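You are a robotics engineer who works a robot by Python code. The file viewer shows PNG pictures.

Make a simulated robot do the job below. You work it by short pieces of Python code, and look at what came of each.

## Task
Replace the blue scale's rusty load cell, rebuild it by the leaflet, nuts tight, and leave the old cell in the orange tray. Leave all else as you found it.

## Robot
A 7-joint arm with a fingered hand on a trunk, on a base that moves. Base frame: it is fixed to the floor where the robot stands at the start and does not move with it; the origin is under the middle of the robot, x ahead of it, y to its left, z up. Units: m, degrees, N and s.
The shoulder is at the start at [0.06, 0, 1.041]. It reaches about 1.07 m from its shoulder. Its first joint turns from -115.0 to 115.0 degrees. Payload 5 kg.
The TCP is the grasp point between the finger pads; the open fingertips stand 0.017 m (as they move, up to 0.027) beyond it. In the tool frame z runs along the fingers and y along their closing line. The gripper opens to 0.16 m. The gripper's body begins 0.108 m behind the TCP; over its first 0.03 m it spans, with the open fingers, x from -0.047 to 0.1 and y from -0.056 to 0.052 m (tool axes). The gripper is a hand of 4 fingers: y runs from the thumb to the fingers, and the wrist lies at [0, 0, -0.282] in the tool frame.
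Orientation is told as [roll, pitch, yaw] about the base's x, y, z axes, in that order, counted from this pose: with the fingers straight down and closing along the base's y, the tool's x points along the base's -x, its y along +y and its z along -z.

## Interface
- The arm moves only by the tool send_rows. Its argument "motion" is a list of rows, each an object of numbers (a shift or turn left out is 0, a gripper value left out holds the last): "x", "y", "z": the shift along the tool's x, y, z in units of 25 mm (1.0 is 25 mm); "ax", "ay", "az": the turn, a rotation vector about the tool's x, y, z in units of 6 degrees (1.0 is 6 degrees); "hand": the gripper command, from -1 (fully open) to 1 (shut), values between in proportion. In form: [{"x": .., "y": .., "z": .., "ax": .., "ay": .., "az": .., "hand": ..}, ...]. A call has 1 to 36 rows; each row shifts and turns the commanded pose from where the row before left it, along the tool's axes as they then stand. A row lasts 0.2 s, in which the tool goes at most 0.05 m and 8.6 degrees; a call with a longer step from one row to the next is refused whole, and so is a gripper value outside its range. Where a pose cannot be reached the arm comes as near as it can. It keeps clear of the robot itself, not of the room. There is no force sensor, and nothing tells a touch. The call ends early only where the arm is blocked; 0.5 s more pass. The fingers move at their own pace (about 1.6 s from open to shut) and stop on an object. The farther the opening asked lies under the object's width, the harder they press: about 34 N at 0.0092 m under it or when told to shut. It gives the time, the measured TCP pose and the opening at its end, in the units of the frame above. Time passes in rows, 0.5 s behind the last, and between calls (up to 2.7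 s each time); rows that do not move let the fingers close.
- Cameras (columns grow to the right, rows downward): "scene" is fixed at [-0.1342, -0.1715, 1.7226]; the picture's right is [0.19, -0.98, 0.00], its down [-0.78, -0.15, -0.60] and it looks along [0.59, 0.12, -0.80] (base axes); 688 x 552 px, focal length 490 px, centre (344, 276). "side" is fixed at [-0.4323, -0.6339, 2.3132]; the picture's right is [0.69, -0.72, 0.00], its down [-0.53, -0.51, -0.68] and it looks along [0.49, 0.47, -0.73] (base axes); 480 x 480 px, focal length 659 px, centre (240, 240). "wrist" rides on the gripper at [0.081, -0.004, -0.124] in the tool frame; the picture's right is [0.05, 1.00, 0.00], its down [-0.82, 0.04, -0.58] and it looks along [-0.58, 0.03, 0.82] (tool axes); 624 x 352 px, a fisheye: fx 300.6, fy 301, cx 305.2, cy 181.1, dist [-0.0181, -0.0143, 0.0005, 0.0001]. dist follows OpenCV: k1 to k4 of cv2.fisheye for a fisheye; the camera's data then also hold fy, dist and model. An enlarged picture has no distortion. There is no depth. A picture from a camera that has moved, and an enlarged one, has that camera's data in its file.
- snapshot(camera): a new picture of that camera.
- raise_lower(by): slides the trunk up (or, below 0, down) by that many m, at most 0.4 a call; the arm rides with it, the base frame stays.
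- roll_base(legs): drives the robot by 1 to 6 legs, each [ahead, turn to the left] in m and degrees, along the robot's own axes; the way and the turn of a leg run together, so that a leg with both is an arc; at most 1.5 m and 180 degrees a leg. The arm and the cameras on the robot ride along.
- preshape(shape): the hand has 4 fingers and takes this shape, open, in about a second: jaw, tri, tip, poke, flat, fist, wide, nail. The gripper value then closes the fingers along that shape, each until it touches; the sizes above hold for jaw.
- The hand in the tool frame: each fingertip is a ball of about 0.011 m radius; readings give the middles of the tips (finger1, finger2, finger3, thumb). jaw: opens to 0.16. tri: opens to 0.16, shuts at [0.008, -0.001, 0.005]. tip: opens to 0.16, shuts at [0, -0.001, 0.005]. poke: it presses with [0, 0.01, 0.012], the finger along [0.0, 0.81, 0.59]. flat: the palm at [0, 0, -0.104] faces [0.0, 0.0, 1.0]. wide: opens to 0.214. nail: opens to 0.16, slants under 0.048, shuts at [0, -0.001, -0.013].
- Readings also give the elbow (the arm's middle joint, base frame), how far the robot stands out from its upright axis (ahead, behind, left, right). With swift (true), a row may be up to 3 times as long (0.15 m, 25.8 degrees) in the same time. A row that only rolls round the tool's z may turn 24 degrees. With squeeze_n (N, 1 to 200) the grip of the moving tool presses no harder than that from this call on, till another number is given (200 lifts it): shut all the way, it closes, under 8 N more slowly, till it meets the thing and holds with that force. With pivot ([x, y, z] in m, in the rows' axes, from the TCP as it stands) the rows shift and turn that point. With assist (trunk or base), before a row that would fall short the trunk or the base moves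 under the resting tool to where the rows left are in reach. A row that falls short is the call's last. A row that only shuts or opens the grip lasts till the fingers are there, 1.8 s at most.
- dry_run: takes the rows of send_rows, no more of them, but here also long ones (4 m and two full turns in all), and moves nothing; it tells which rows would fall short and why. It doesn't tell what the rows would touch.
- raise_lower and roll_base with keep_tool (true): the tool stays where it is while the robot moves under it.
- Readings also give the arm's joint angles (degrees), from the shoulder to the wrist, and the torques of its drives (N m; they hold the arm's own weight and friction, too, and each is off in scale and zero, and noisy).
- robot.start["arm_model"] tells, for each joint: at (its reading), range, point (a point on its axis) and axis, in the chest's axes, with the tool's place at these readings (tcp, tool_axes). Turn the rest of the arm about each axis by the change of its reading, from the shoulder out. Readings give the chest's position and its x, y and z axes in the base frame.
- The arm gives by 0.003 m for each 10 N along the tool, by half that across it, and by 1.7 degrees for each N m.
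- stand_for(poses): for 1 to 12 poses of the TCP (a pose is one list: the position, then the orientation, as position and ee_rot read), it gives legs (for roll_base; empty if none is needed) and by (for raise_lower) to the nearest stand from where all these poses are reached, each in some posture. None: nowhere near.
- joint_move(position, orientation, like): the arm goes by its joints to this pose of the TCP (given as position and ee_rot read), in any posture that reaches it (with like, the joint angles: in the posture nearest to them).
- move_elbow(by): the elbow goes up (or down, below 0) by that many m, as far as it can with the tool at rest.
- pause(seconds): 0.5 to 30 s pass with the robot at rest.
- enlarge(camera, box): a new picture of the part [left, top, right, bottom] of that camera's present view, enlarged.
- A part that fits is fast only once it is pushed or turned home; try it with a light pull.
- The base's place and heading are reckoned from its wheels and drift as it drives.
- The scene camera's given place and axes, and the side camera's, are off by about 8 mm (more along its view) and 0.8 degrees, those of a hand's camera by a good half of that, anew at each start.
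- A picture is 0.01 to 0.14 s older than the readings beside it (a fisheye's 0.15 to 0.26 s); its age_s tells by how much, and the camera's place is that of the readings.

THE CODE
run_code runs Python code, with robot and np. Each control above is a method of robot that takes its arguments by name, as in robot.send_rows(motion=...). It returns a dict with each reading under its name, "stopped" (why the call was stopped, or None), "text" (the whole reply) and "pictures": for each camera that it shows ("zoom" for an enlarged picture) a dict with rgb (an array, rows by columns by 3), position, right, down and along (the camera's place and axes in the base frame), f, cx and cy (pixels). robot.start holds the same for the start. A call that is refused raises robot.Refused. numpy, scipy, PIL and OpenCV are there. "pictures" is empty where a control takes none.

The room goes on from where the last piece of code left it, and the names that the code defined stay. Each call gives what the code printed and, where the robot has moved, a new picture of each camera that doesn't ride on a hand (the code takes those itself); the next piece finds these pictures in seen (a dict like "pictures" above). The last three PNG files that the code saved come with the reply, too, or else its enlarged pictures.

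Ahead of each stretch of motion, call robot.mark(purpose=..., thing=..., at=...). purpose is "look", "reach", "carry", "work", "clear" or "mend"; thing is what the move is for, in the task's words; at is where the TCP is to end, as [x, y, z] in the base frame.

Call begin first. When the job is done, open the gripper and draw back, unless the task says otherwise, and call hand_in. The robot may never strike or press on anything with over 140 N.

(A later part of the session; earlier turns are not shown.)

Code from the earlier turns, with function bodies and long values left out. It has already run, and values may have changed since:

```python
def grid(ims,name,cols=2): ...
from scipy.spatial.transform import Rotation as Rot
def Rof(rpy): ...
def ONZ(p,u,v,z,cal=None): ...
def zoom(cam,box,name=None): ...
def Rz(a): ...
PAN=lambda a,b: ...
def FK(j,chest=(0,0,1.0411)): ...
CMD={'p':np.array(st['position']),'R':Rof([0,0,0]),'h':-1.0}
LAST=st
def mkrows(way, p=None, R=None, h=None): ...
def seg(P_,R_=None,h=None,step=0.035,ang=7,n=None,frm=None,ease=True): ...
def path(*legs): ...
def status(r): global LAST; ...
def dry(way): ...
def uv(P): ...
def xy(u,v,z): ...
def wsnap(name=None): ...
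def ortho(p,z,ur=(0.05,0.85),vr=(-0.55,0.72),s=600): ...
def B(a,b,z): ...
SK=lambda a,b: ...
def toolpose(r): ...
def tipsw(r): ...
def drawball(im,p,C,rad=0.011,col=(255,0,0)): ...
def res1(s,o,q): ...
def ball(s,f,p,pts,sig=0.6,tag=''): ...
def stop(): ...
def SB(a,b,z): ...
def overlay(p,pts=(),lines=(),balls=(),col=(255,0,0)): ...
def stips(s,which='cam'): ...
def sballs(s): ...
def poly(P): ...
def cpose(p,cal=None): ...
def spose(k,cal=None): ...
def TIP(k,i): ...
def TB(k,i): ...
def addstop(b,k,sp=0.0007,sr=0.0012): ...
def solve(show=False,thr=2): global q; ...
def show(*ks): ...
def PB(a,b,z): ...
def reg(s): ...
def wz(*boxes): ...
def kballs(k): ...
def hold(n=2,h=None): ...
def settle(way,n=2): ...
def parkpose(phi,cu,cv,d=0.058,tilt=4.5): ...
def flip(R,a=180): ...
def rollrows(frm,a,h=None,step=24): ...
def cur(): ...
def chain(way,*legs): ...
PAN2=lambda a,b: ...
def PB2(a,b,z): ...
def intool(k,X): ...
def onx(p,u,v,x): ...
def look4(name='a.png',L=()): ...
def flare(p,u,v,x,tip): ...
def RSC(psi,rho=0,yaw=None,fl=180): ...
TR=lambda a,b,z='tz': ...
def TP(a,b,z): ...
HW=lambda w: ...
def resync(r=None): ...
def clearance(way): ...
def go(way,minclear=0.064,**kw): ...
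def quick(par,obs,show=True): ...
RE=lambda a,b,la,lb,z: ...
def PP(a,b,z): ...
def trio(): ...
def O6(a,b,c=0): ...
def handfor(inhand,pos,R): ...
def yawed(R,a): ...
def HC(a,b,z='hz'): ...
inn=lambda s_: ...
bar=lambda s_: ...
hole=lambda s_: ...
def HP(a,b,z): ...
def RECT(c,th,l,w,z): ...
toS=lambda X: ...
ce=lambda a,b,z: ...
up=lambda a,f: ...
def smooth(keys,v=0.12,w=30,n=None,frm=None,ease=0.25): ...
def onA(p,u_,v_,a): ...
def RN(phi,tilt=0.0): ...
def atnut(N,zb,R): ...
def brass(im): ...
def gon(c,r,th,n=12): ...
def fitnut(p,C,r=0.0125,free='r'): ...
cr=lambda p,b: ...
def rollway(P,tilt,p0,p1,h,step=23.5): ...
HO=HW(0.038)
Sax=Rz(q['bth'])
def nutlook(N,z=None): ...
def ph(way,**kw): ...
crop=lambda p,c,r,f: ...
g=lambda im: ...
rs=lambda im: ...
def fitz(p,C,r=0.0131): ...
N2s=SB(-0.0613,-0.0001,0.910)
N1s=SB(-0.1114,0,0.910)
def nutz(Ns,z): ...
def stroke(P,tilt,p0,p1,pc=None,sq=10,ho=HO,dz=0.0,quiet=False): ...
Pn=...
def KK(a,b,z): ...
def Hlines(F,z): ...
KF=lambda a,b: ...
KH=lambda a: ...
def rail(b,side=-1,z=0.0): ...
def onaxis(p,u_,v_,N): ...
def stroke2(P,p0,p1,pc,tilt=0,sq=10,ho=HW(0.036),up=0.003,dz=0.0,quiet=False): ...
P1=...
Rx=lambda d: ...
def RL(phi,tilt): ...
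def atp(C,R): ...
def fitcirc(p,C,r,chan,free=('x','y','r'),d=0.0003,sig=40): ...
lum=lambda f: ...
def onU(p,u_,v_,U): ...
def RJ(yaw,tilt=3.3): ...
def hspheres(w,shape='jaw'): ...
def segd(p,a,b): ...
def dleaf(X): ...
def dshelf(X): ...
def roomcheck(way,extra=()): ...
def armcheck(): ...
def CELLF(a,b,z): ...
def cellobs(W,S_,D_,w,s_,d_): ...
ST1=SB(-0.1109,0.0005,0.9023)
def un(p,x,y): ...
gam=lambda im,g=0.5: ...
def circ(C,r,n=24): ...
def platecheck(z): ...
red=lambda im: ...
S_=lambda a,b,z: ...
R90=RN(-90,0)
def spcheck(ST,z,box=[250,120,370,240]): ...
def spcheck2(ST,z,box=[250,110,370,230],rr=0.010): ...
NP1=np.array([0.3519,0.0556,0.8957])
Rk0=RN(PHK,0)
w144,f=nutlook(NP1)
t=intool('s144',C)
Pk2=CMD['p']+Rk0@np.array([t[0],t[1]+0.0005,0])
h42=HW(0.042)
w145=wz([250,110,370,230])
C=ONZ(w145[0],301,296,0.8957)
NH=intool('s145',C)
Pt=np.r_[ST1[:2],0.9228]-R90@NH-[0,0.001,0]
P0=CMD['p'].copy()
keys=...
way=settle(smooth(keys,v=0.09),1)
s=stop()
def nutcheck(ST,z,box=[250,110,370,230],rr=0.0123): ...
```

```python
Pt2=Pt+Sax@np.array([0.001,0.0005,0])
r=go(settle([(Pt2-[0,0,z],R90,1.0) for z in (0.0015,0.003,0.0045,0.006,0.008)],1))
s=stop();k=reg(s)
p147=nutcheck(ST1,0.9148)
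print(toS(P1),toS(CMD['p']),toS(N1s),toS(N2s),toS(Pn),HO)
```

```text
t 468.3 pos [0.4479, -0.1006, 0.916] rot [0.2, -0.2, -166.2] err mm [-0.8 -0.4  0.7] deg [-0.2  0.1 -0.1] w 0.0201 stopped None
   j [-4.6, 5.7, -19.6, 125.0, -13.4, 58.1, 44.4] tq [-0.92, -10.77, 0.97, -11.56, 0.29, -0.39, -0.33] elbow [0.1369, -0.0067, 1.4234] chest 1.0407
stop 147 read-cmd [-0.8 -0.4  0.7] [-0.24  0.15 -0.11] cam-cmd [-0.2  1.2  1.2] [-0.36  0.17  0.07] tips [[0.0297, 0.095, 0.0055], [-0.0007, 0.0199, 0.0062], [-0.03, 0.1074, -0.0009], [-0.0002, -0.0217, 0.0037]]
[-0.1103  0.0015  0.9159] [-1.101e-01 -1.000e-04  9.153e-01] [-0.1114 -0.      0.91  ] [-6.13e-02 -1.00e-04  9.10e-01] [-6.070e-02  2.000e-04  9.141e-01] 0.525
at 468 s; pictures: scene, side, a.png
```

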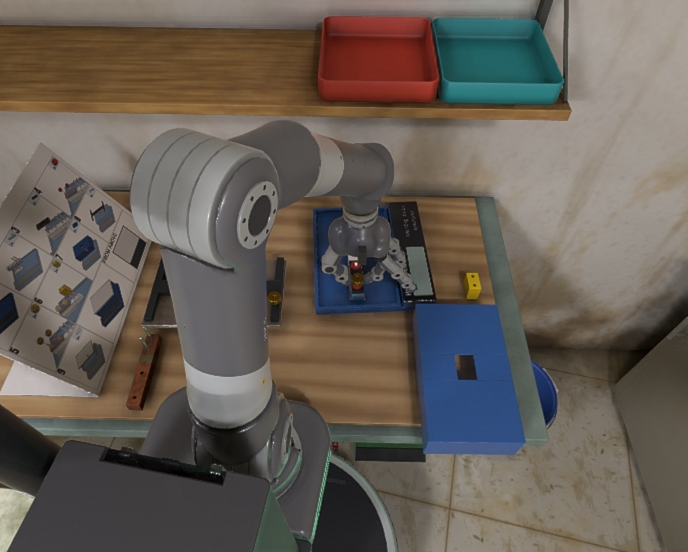

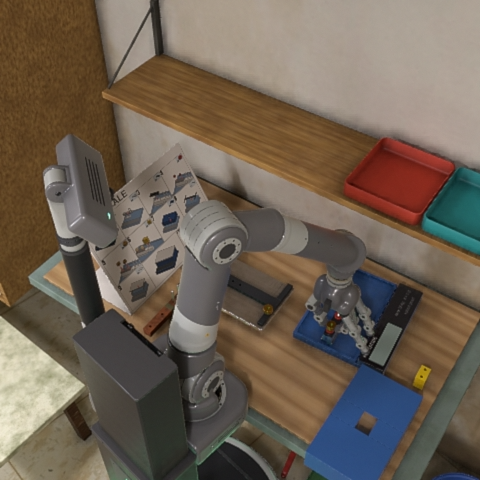

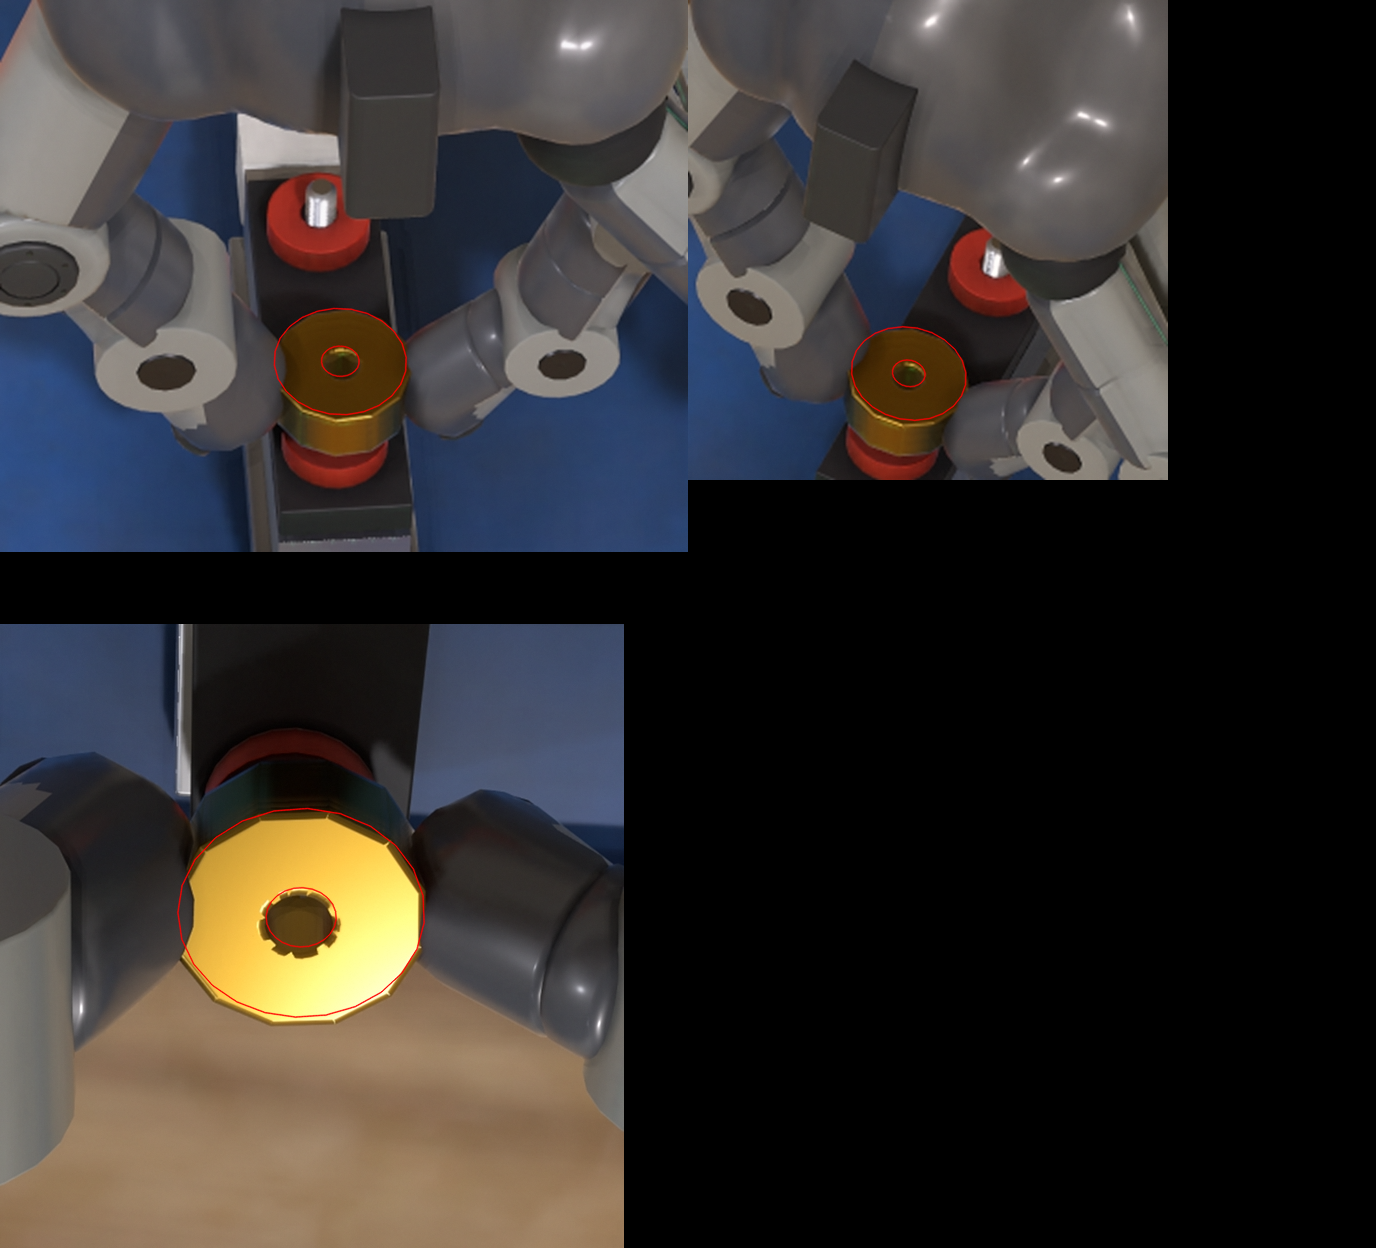

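```python
PA=SB(-0.1104,0.0006,0.9138)
robot.mark(purpose='work',thing='brass thumb nut',at=[float(x) for x in PA])
way=[(PA,R90,1.0),(PA,R90,1.0)]+rollway(PA,0,-90,-202,1.0,19)
r=go(way)
s=stop();k=reg(s)
w148=wz([250,110,370,230])
z,ps=nutz(N1s,0.9138)
grid([overlay(p,lines=circ(np.r_[ST1[:2],0.9138],0.0123)) for p in w148+ps],'a.png')
```

```text
t 470.3 pos [0.4475, -0.0993, 0.9152] rot [0.3, 0.2, 81.8] err mm [-0.7  0.3  1.4] deg [-0.2  0.3 -0.1] w 0.0195 stopped None
   j [-11.7, 6.3, -27.3, 124.8, -12.1, 58.4, 154.9] tq [-2.14, -9.99, 1.96, -10.13, 0.71, 0.11, -0.31] elbow [0.1376, -0.0049, 1.4216] chest 1.0407
stop 148 read-cmd [-0.7  0.3  1.4] [-0.16  0.33 -0.12] cam-cmd [-1.1 -0.1  2.8] [-0.06  0.29 -0.  ] tips [[0.0297, 0.095, 0.0055], [-0.0007, 0.0199, 0.0062], [-0.03, 0.1074, -0.0009], [-0.0002, -0.0217, 0.0037]]
   z side/scene [array([9.1300e-01, 1.9545e+00, 6.0000e-04, 1.3200e-01]), array([ 9.11200e-01,  2.96275e+01, -3.00000e-04,  2.75000e-02])]
at 470 s; pictures: scene, side, a.png
```

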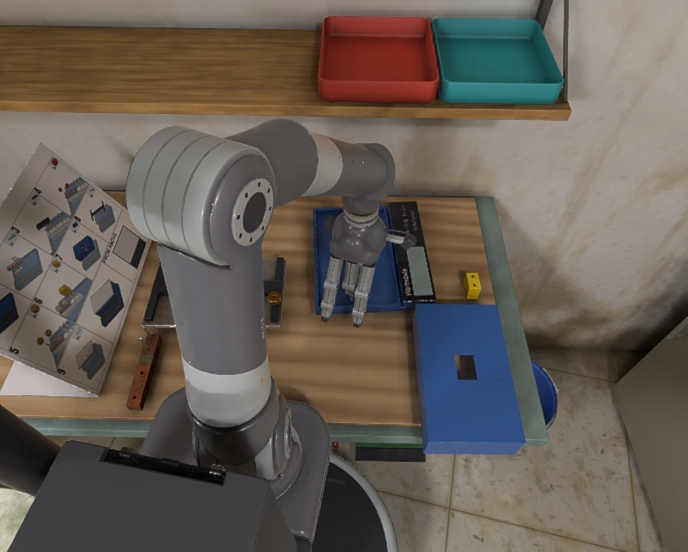

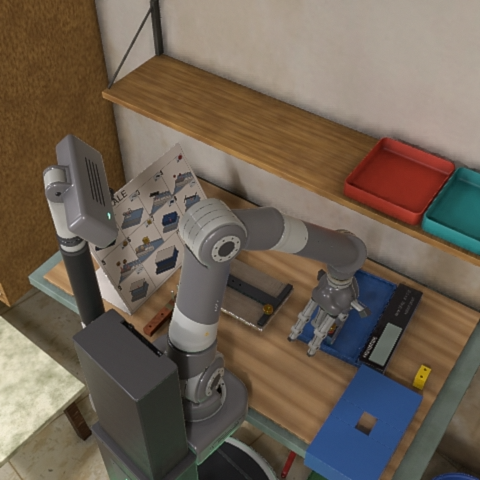

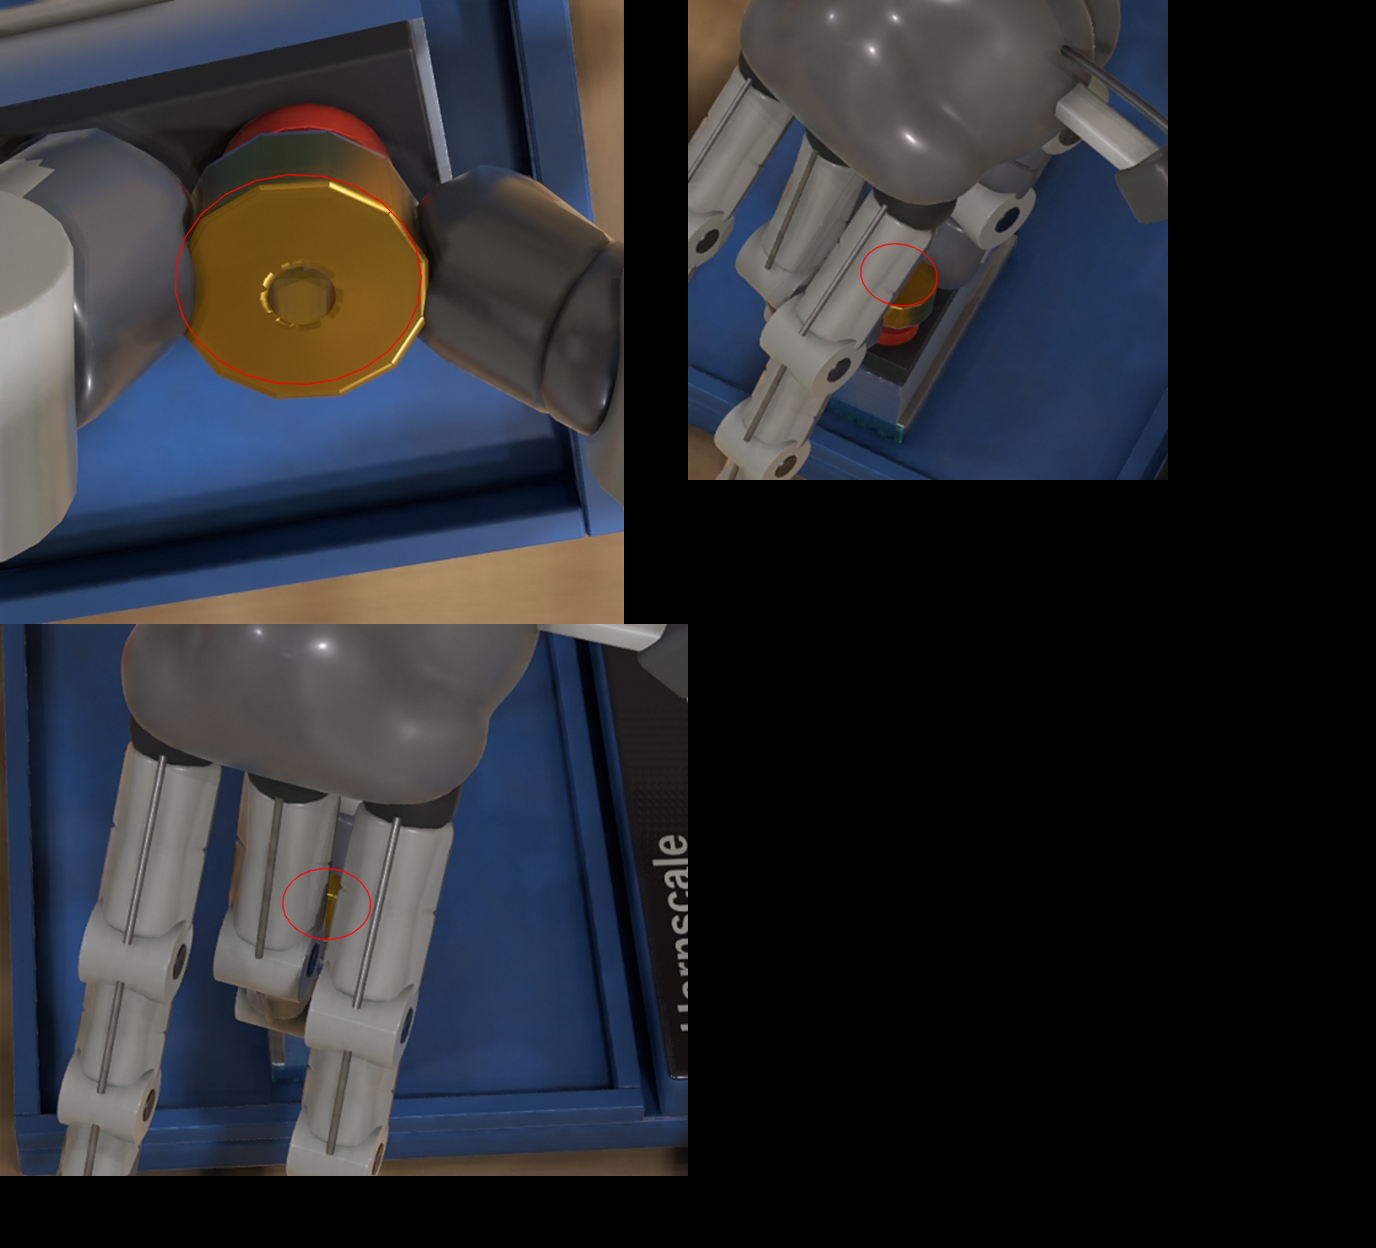

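```python
PA=SB(-0.1104,0.0012,0.9148)
ho=HW(0.036); U=PA+[0,0,0.002]
way=[(CMD['p'].copy(),CMD['R'].copy(),ho),(U,RN(-202,0),ho)]+rollway(U,0,-202,-83,ho,23.95)
r=go(way)
w149,f=nutlook(ST1,0.9138)
z,ps=nutz(N1s,0.9138)
grid([overlay(p,lines=circ(np.r_[ST1[:2],0.9138],0.0123)) for p in [w149]+ps],'a.png')
```

```text
t 473.2 pos [0.4485, -0.0975, 0.9166] rot [0.0, -0.2, -158.9] err mm [ 0.4  1.5 -0.2] deg [-0.1  0.2  0.2] w 0.0353 stopped None
   j [-3.4, 5.6, -18.1, 124.9, -13.5, 58.1, 37.4] tq [0.04, -11.72, 0.43, -9.99, -0.31, -0.04, -0.3] elbow [0.1363, -0.009, 1.4206] chest 1.0407
stop 149 read-cmd [ 0.4  1.5 -0.2] [-0.07  0.19  0.18] cam-cmd [1.7 2.3 1.6] [-0.23  0.04  0.35] tips [[0.03, 0.1253, -0.015], [-0.0009, 0.0282, 0.0071], [-0.0293, 0.1241, -0.0158], [0.0002, -0.0298, 0.0037]]
   nut [-1.143e-01  8.000e-04  9.115e-01] th 0.5 sc 0.65 in tool mm [-5.6  1.3  6. ]
   z side/scene [array([9.132e-01, 4.084e-01, 5.000e-04, 4.653e-01]), array([9.136e-01, 3.472e-01, 2.000e-04, 4.892e-01])]
at 473 s; pictures: scene, side, a.png
```

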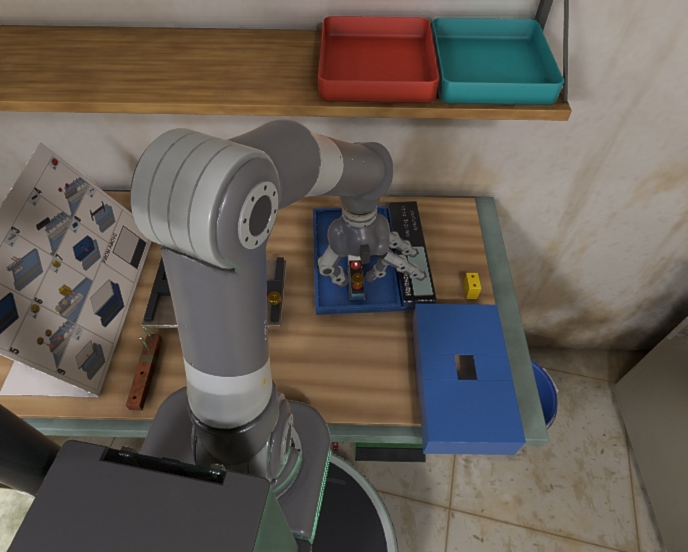

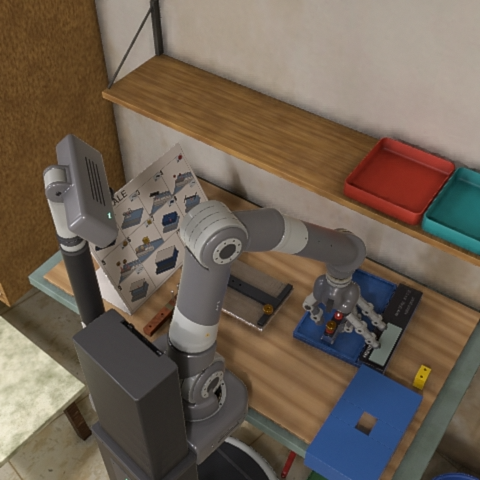

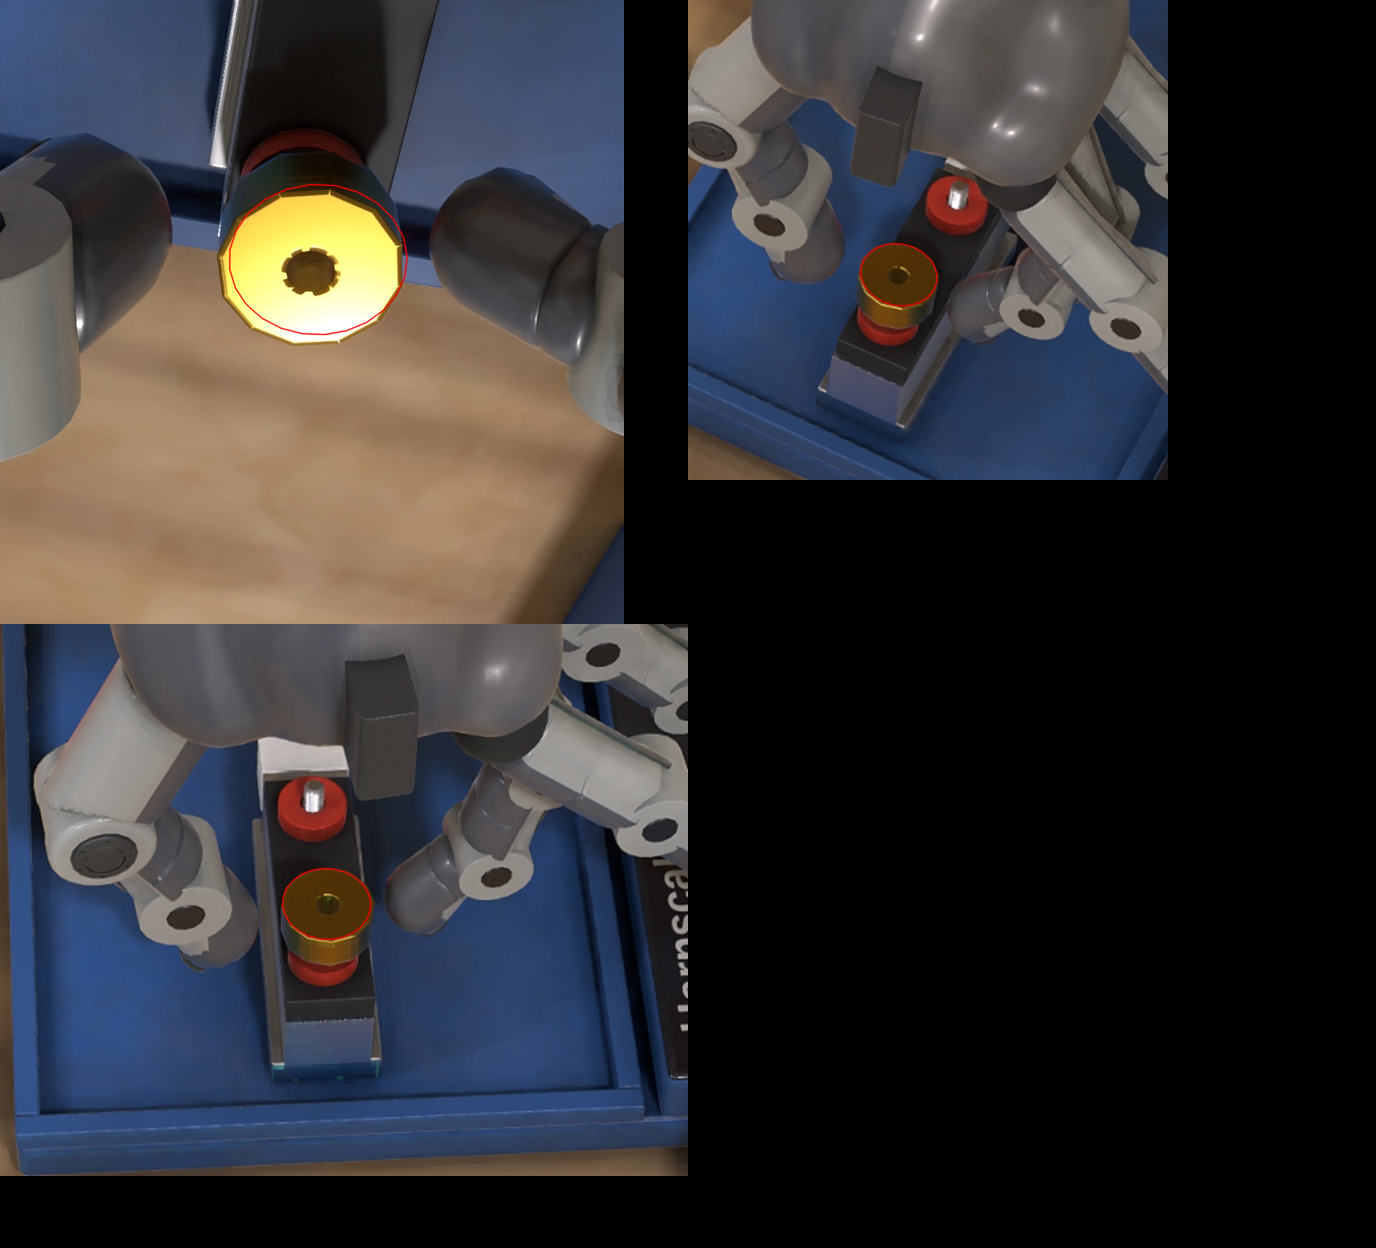

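```python
def runstroke(P,p0,p1,pc,tilt=0,sq=10,ho=HW(0.036),up=0.002,opened=False,quiet=False):
    U=P+[0,0,up]
    way=[] if opened else [(CMD['p'].copy(),CMD['R'].copy(),ho),(U,RN(pc,tilt),ho)]
    Ub=CMD['p'].copy() if opened else U
    way+=rollway(Ub,tilt,pc,p0,ho,23.95)+[(P,RN(p0,tilt),ho),(P,RN(p0,tilt),1.0),(P-[0,0,0.0003],RN(p0,tilt),1.0)]
    way+=rollway(P-[0,0,0.0003],tilt,p0,p1,1.0,23.95)
    r=go(way,squeeze_n=sq,quiet=True)
    print('t',r['clock'],'w',r['gripper_width'],'err',np.round((np.array(r['position'])-CMD['p'])*1000,1),'rot',np.round(Rot.from_matrix(Rof(r['ee_rot'])@CMD['R'].T).as_rotvec(degrees=True),1),'tq',r['joint torques'],r['stopped'])
    return r
ZN=0.9133
PAxy=lambda z:SB(-0.1109,0.0008,z)
runstroke(PAxy(ZN+0.0012),-35,-202,-83,opened=True); ZN-=0.00046
ims=[]
for i in range(2):
    s=stop();k=reg(s); ims+=wz([250,110,370,230])
    runstroke(PAxy(ZN+0.0012),-35,-202,-202); ZN-=0.00046
s=stop();k=reg(s); ims+=wz([250,110,370,230])
grid([overlay(p) for p in ims],'a.png',3)
```

```text
t 477.5 w 0.0209 err [-0.7 -1.4  0.7] rot [ 0.   0.2 -0.4] tq [-2.81, -10.83, 1.98, -9.77, 0.88, 0.53, -0.32] None
stop 150 read-cmd [-0.7 -1.4  0.7] [ 0.03  0.2  -0.42] cam-cmd [-1.3 -1.   0.1] [ 0.03  0.23 -0.21] tips [[0.0299, 0.095, 0.0055], [0.0002, 0.0201, 0.0063], [-0.0296, 0.0956, 0.0045], [-0.0004, -0.0231, 0.0028]]
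t 483.9 w 0.0213 err [-0.1 -2.  -0.5] rot [-0.4  0.4 -0.6] tq [-2.94, -11.01, 2.14, -10.92, 1.16, 0.45, -0.37] None
stop 151 read-cmd [-0.1 -2.  -0.5] [-0.35  0.36 -0.62] cam-cmd [-0.3 -1.8 -0.7] [-0.39  0.23 -0.43] tips [[0.0297, 0.0982, 0.0039], [0.0002, 0.0201, 0.0063], [-0.0301, 0.095, 0.0043], [0.0003, -0.0226, 0.0038]]
t 490.4 w 0.0207 err [-0.1  0.5 -1.2] rot [-0.2  0.3 -0.6] tq [-2.01, -10.11, 1.24, -10.4, 0.58, 0.32, -0.34] None
stop 152 read-cmd [-0.1  0.5 -1.2] [-0.15  0.33 -0.62] cam-cmd [-0.5 -0.7 -0.4] [-0.19  0.44 -0.52] tips [[0.03, 0.0974, 0.0038], [0.0002, 0.0201, 0.0063], [-0.0303, 0.0937, 0.0048], [0.0004, -0.0218, 0.0031]]
at 490 s; pictures: scene, side, a.png
```

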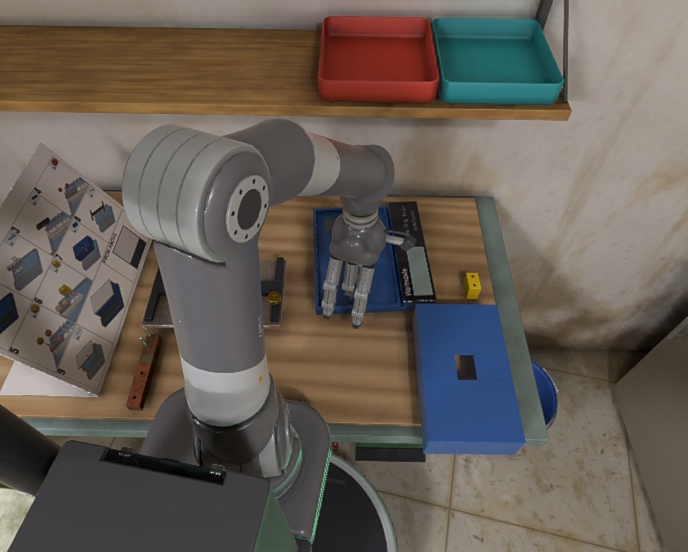

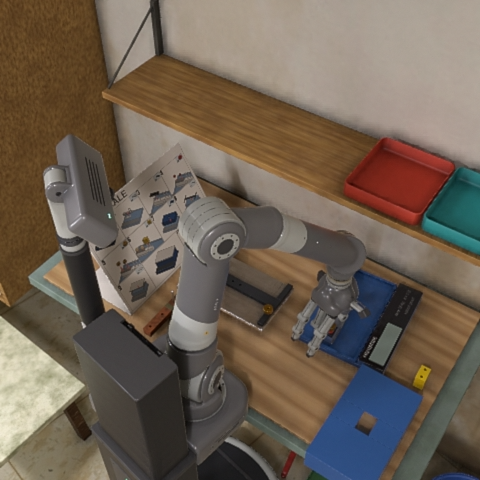

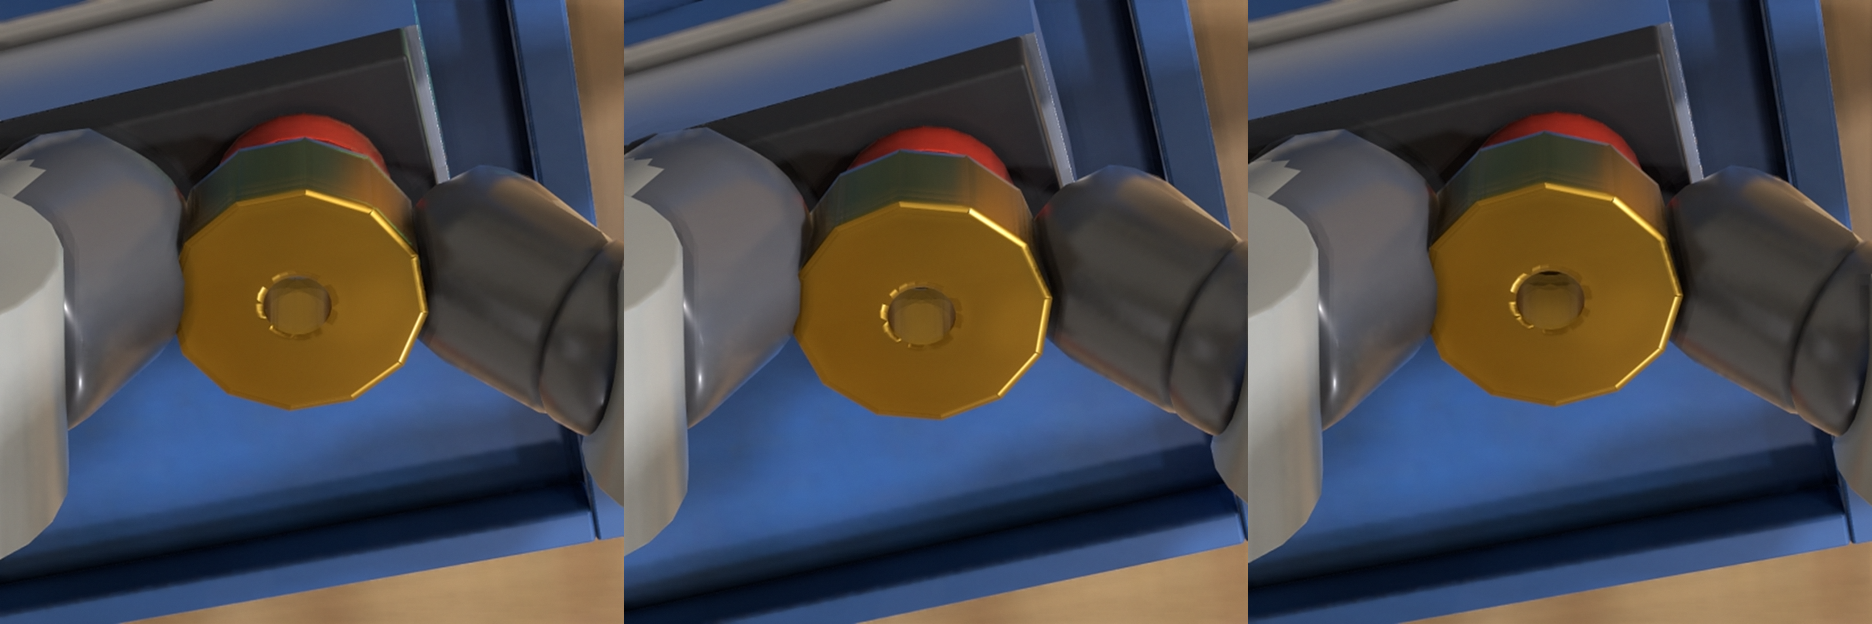

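```python
PAxy=lambda z:SB(-0.1109,-0.0007,z)
def backlook(Pfun,zn,pc,pm=-83,tilt=0,Ns=None,ho=HW(0.036),up=0.0032):
    U=Pfun(zn+up)
    way=[(CMD['p'].copy(),CMD['R'].copy(),ho),(U,RN(pc,tilt),ho)]+rollway(U,tilt,pc,pm,ho,23.95)
    r=go(way,quiet=True)
    s=stop();k=reg(s); w=wz([250,110,370,230])[0]
    z,ps=nutz(Ns,zn)
    grid([overlay(p) for p in [w]+ps],'a.png',3); return z,w,ps
z,w,ps=backlook(PAxy,ZN,-202,Ns=N1s); print(ZN)
```

```text
stop 153 read-cmd [0.4 1.5 0.3] [-0.09 -0.04  0.28] cam-cmd [ 0.2  2.3 -0. ] [-0.23 -0.04  0.33] tips [[0.0299, 0.1221, -0.012], [0.0006, 0.0288, 0.0056], [-0.0303, 0.1254, -0.0153], [0.0003, -0.0308, 0.0051]]
   z side/scene [array([9.11900e-01, 1.43042e+01, 5.00000e-04, 4.66800e-01]), array([9.1220e-01, 1.2753e+01, 2.0000e-04, 4.7710e-01])]
0.91192
at 493 s; pictures: scene, side
```

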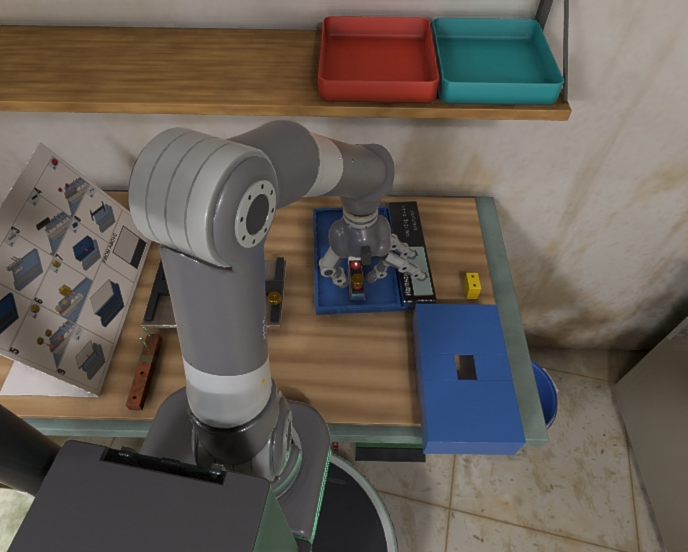

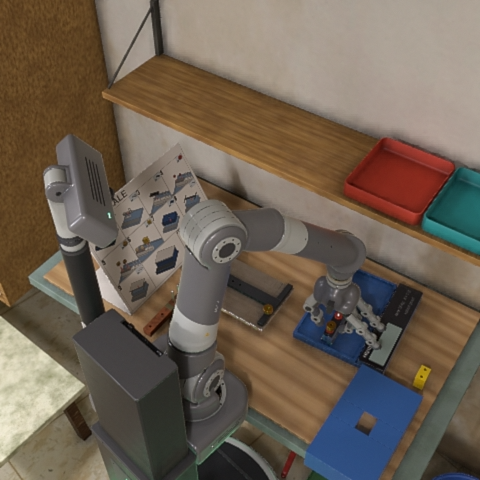

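```python
runstroke(PAxy(ZN+0.0015),-35,-202,-83,opened=True); ZN-=0.00046
for i in range(2):
    runstroke(PAxy(ZN+0.0015),-35,-202,-202); ZN-=0.00046
z,w,ps=backlook(PAxy,ZN,-202,Ns=N1s); print(ZN)
grid([overlay(p) for p in [w]+ps],'b.png',2)
```

```text
t 497.4 w 0.0183 err [-0.4 -0.1  0.3] rot [-0.2  0.1 -0.7] tq [-1.76, -10.37, 1.34, -10.53, 0.59, 0.11, -0.34] None
t 504.0 w 0.0212 err [-0.7  0.3  0.8] rot [-0.1  0.4 -0.4] tq [0.0, -11.15, 0.08, -11.0, 0.02, -0.07, -0.3] None
t 510.5 w 0.0186 err [-0.   0.4  0.2] rot [-0.   0.4 -0.5] tq [-1.48, -10.91, 0.97, -11.56, 0.5, 0.28, -0.32] None
stop 154 read-cmd [0.8 1.1 0.6] [-0.28 -0.11  0.18] cam-cmd [ 0.5  2.1 -0.3] [-0.07 -0.14  0.34] tips [[0.0298, 0.1239, -0.0152], [0.0001, 0.0291, 0.0079], [-0.0295, 0.1246, -0.0147], [-0.0003, -0.031, 0.0041]]
   z side/scene [array([9.10500e-01, 2.58244e+01, 5.00000e-04, 4.61600e-01]), array([9.10900e-01, 2.57387e+01, 2.00000e-04, 4.80700e-01])]
0.9105399999999999
at 513 s; pictures: scene, side, b.png
```

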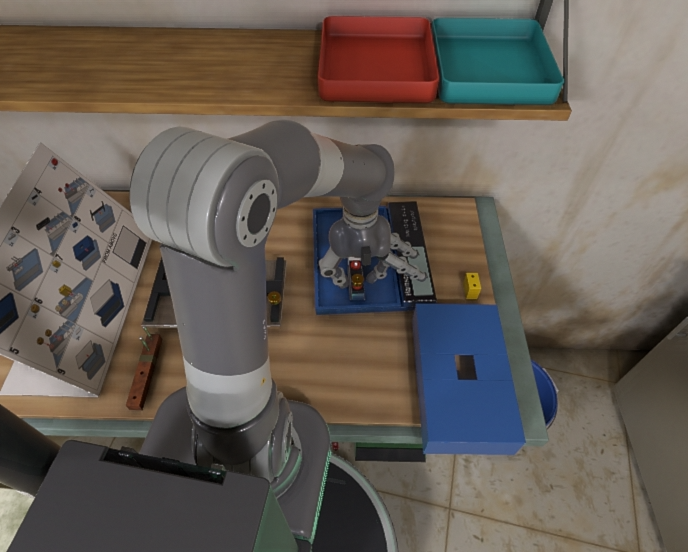

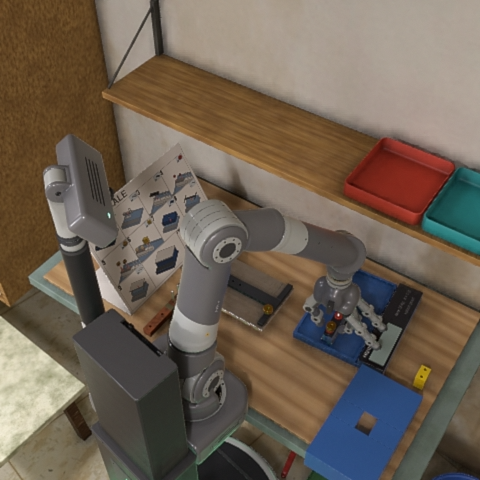

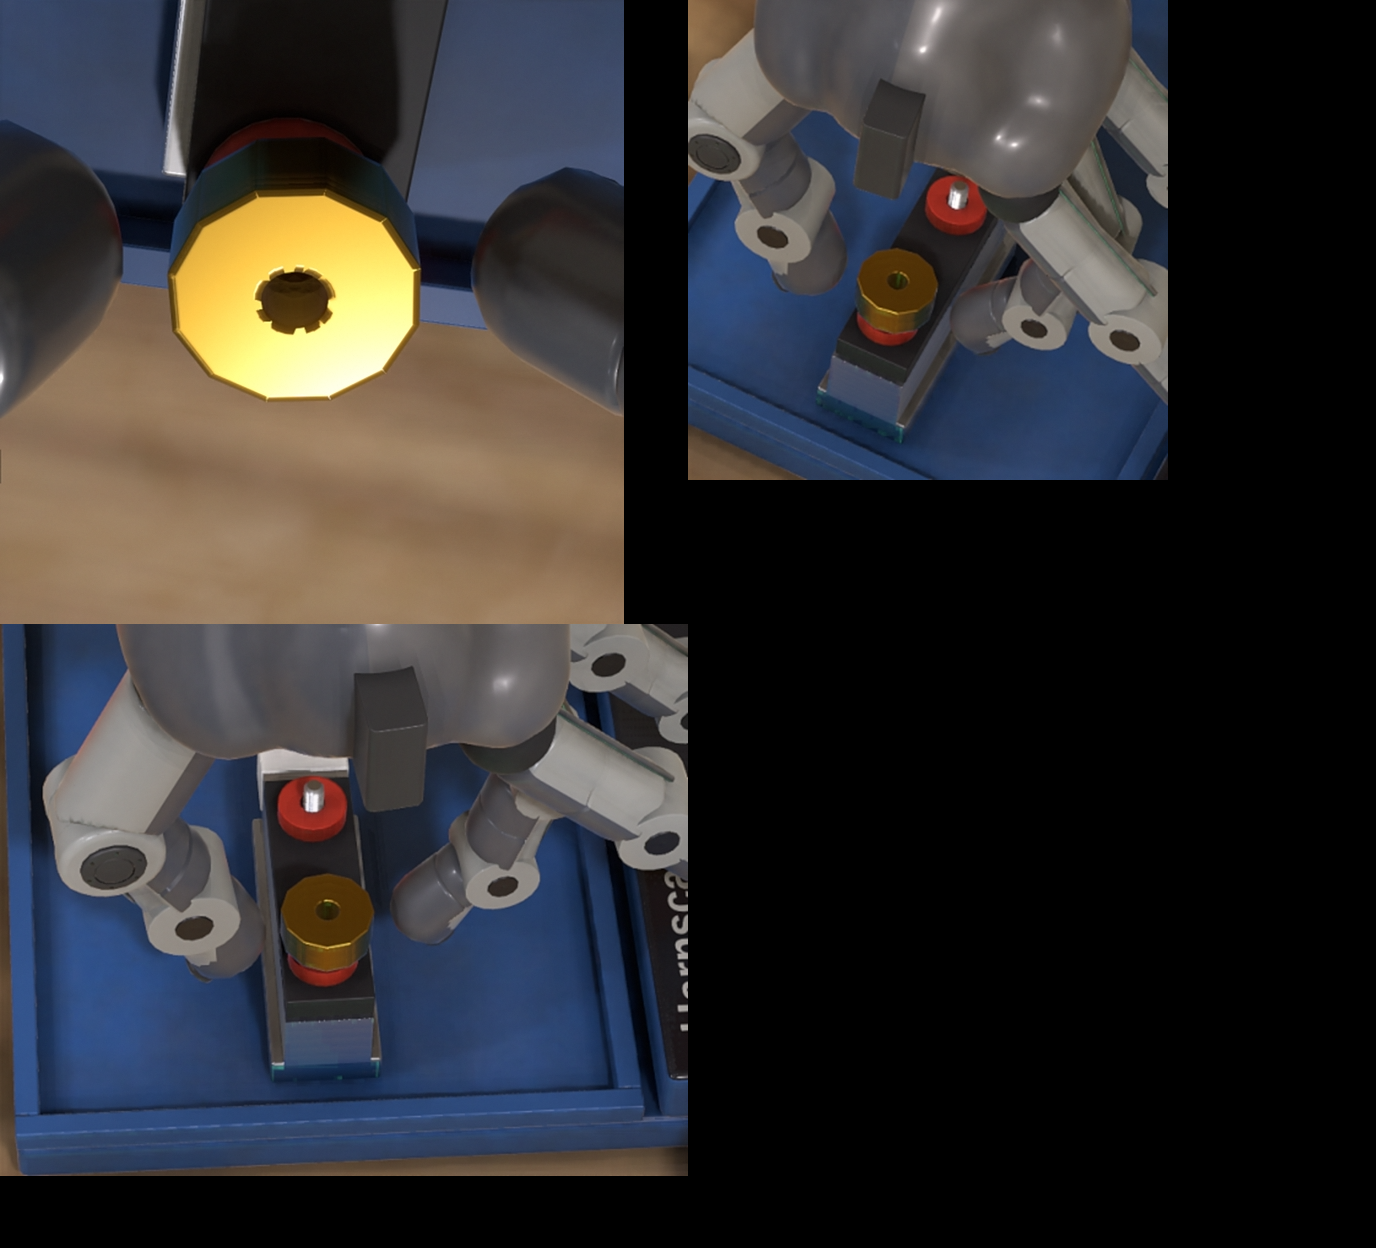

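```python
def nutang(N,zn,phi):
    s=stop.__wrapped__() if hasattr(stop,'__wrapped__') else None
    import io,contextlib
    with contextlib.redirect_stdout(io.StringIO()):
        s=stop();k=reg(s)
    w=wz([250,110,370,230])[0]
    f=fitnut(w,np.r_[N[:2],zn],0.0125,'r')
    print('   phi',phi,'nut th',round(f['th'],1),'th-phi',round((f['th']-phi)%30,1),'r',round(f['r'],4),'sc',round(f['score'],2),'tq7',LAST['joint torques'][6],'w',LAST['gripper_width'],'tips',LAST['fingertips'][1],LAST['fingertips'][3])
    return overlay(w,lines=f['L'])
ims=[]
runstroke(PAxy(ZN+0.0015),-35,-154,-83,opened=True,sq=12)
ims.append(nutang(ST1,0.9102,-154))
for ph in (-178,-202):
    go([(CMD['p'].copy(),RN(ph+0.05,0),1.0)],quiet=True); ims.append(nutang(ST1,0.9101,ph))
grid(ims,'b.png',3)
```

```text
t 517.2 w 0.0195 err [-0.   0.2 -0.6] rot [ 0.1  0.2 -0.5] tq [-1.12, -11.22, 1.4, -10.98, 0.29, 0.18, -0.36] None
   phi -154 nut th 25.1 th-phi 29.1 r 0.0132 sc 0.61 tq7 -0.36 w 0.0195 tips [-0.0006, 0.0206, 0.0059] [0.0002, -0.0218, 0.0042]
   phi -178 nut th 1.8 th-phi 29.8 r 0.0132 sc 0.71 tq7 -0.29 w 0.0195 tips [-0.0006, 0.0206, 0.0059] [0.0002, -0.0218, 0.0042]
   phi -202 nut th 7.8 th-phi 29.8 r 0.0131 sc 0.8 tq7 -0.28 w 0.0195 tips [-0.0006, 0.0206, 0.0059] [0.0002, -0.0218, 0.0042]
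at 519 s; pictures: scene, side, b.png
```

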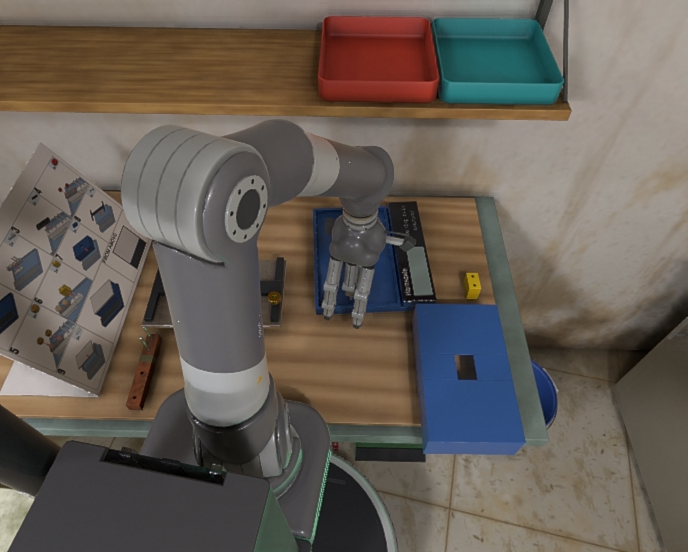

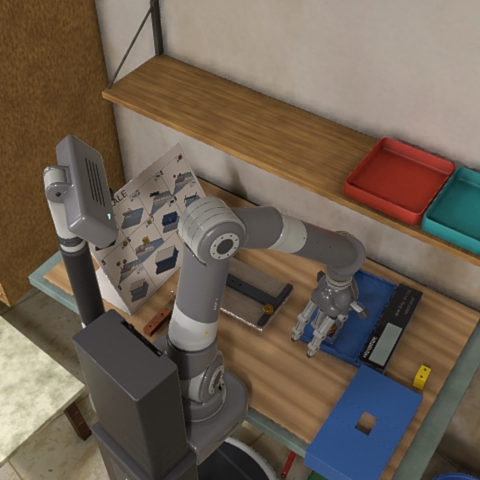

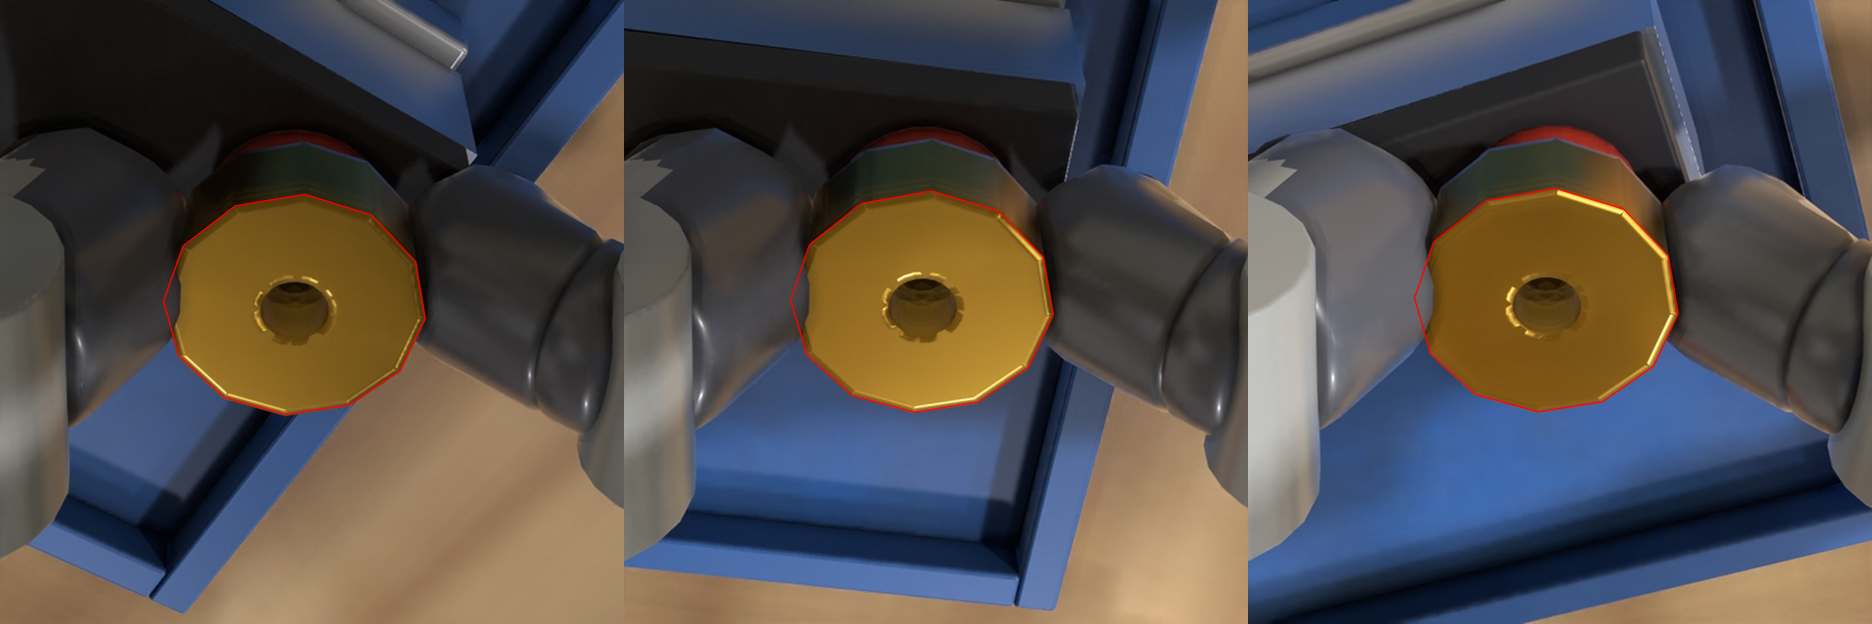

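```python
ZN=0.9101
ims=[]
runstroke(PAxy(ZN+0.0015),-37.2,-61,-202,sq=22)
ims.append(nutang(ST1,0.9101,-61))
ph=-61
for i in range(5):
    if LAST['joint torques'][6]>-0.17: break
    ph-=20
    go([(CMD['p'].copy(),RN(ph,0),1.0)],quiet=True); ims.append(nutang(ST1,0.9100,ph))
grid(ims,'b.png',3)
```

```text
t 523.8 w 0.0216 err [ 1.1  1.6 -0.6] rot [-0.  -0.1 -0.4] tq [-0.89, -11.15, 0.65, -11.26, 0.12, -0.4, -0.28] None
   phi -61 nut th 11.9 th-phi 12.9 r 0.0127 sc 0.61 tq7 -0.28 w 0.0216 tips [-0.0006, 0.0206, 0.0059] [0.0002, -0.0235, 0.004]
   phi -81 nut th 21.9 th-phi 12.9 r 0.0121 sc 0.44 tq7 -0.28 w 0.0215 tips [-0.0006, 0.0206, 0.0059] [0.0002, -0.0235, 0.004]
   phi -101 nut th 3.2 th-phi 14.2 r 0.0126 sc 0.59 tq7 -0.34 w 0.0215 tips [-0.0006, 0.0206, 0.0059] [0.0002, -0.0235, 0.004]
   phi -121 nut th 13.9 th-phi 14.9 r 0.013 sc 0.59 tq7 -0.33 w 0.021 tips [0.0001, 0.021, 0.0061] [0.0002, -0.0235, 0.004]
   phi -141 nut th 24.4 th-phi 15.4 r 0.013 sc 0.52 tq7 -0.3 w 0.0208 tips [0.0001, 0.021, 0.0061] [0.0002, -0.0235, 0.004]
   phi -161 nut th 4.2 th-phi 15.2 r 0.0131 sc 0.7 tq7 -0.33 w 0.0206 tips [0.0001, 0.021, 0.0061] [0.0002, -0.0235, 0.004]
at 527 s; pictures: scene, side, b.png
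```

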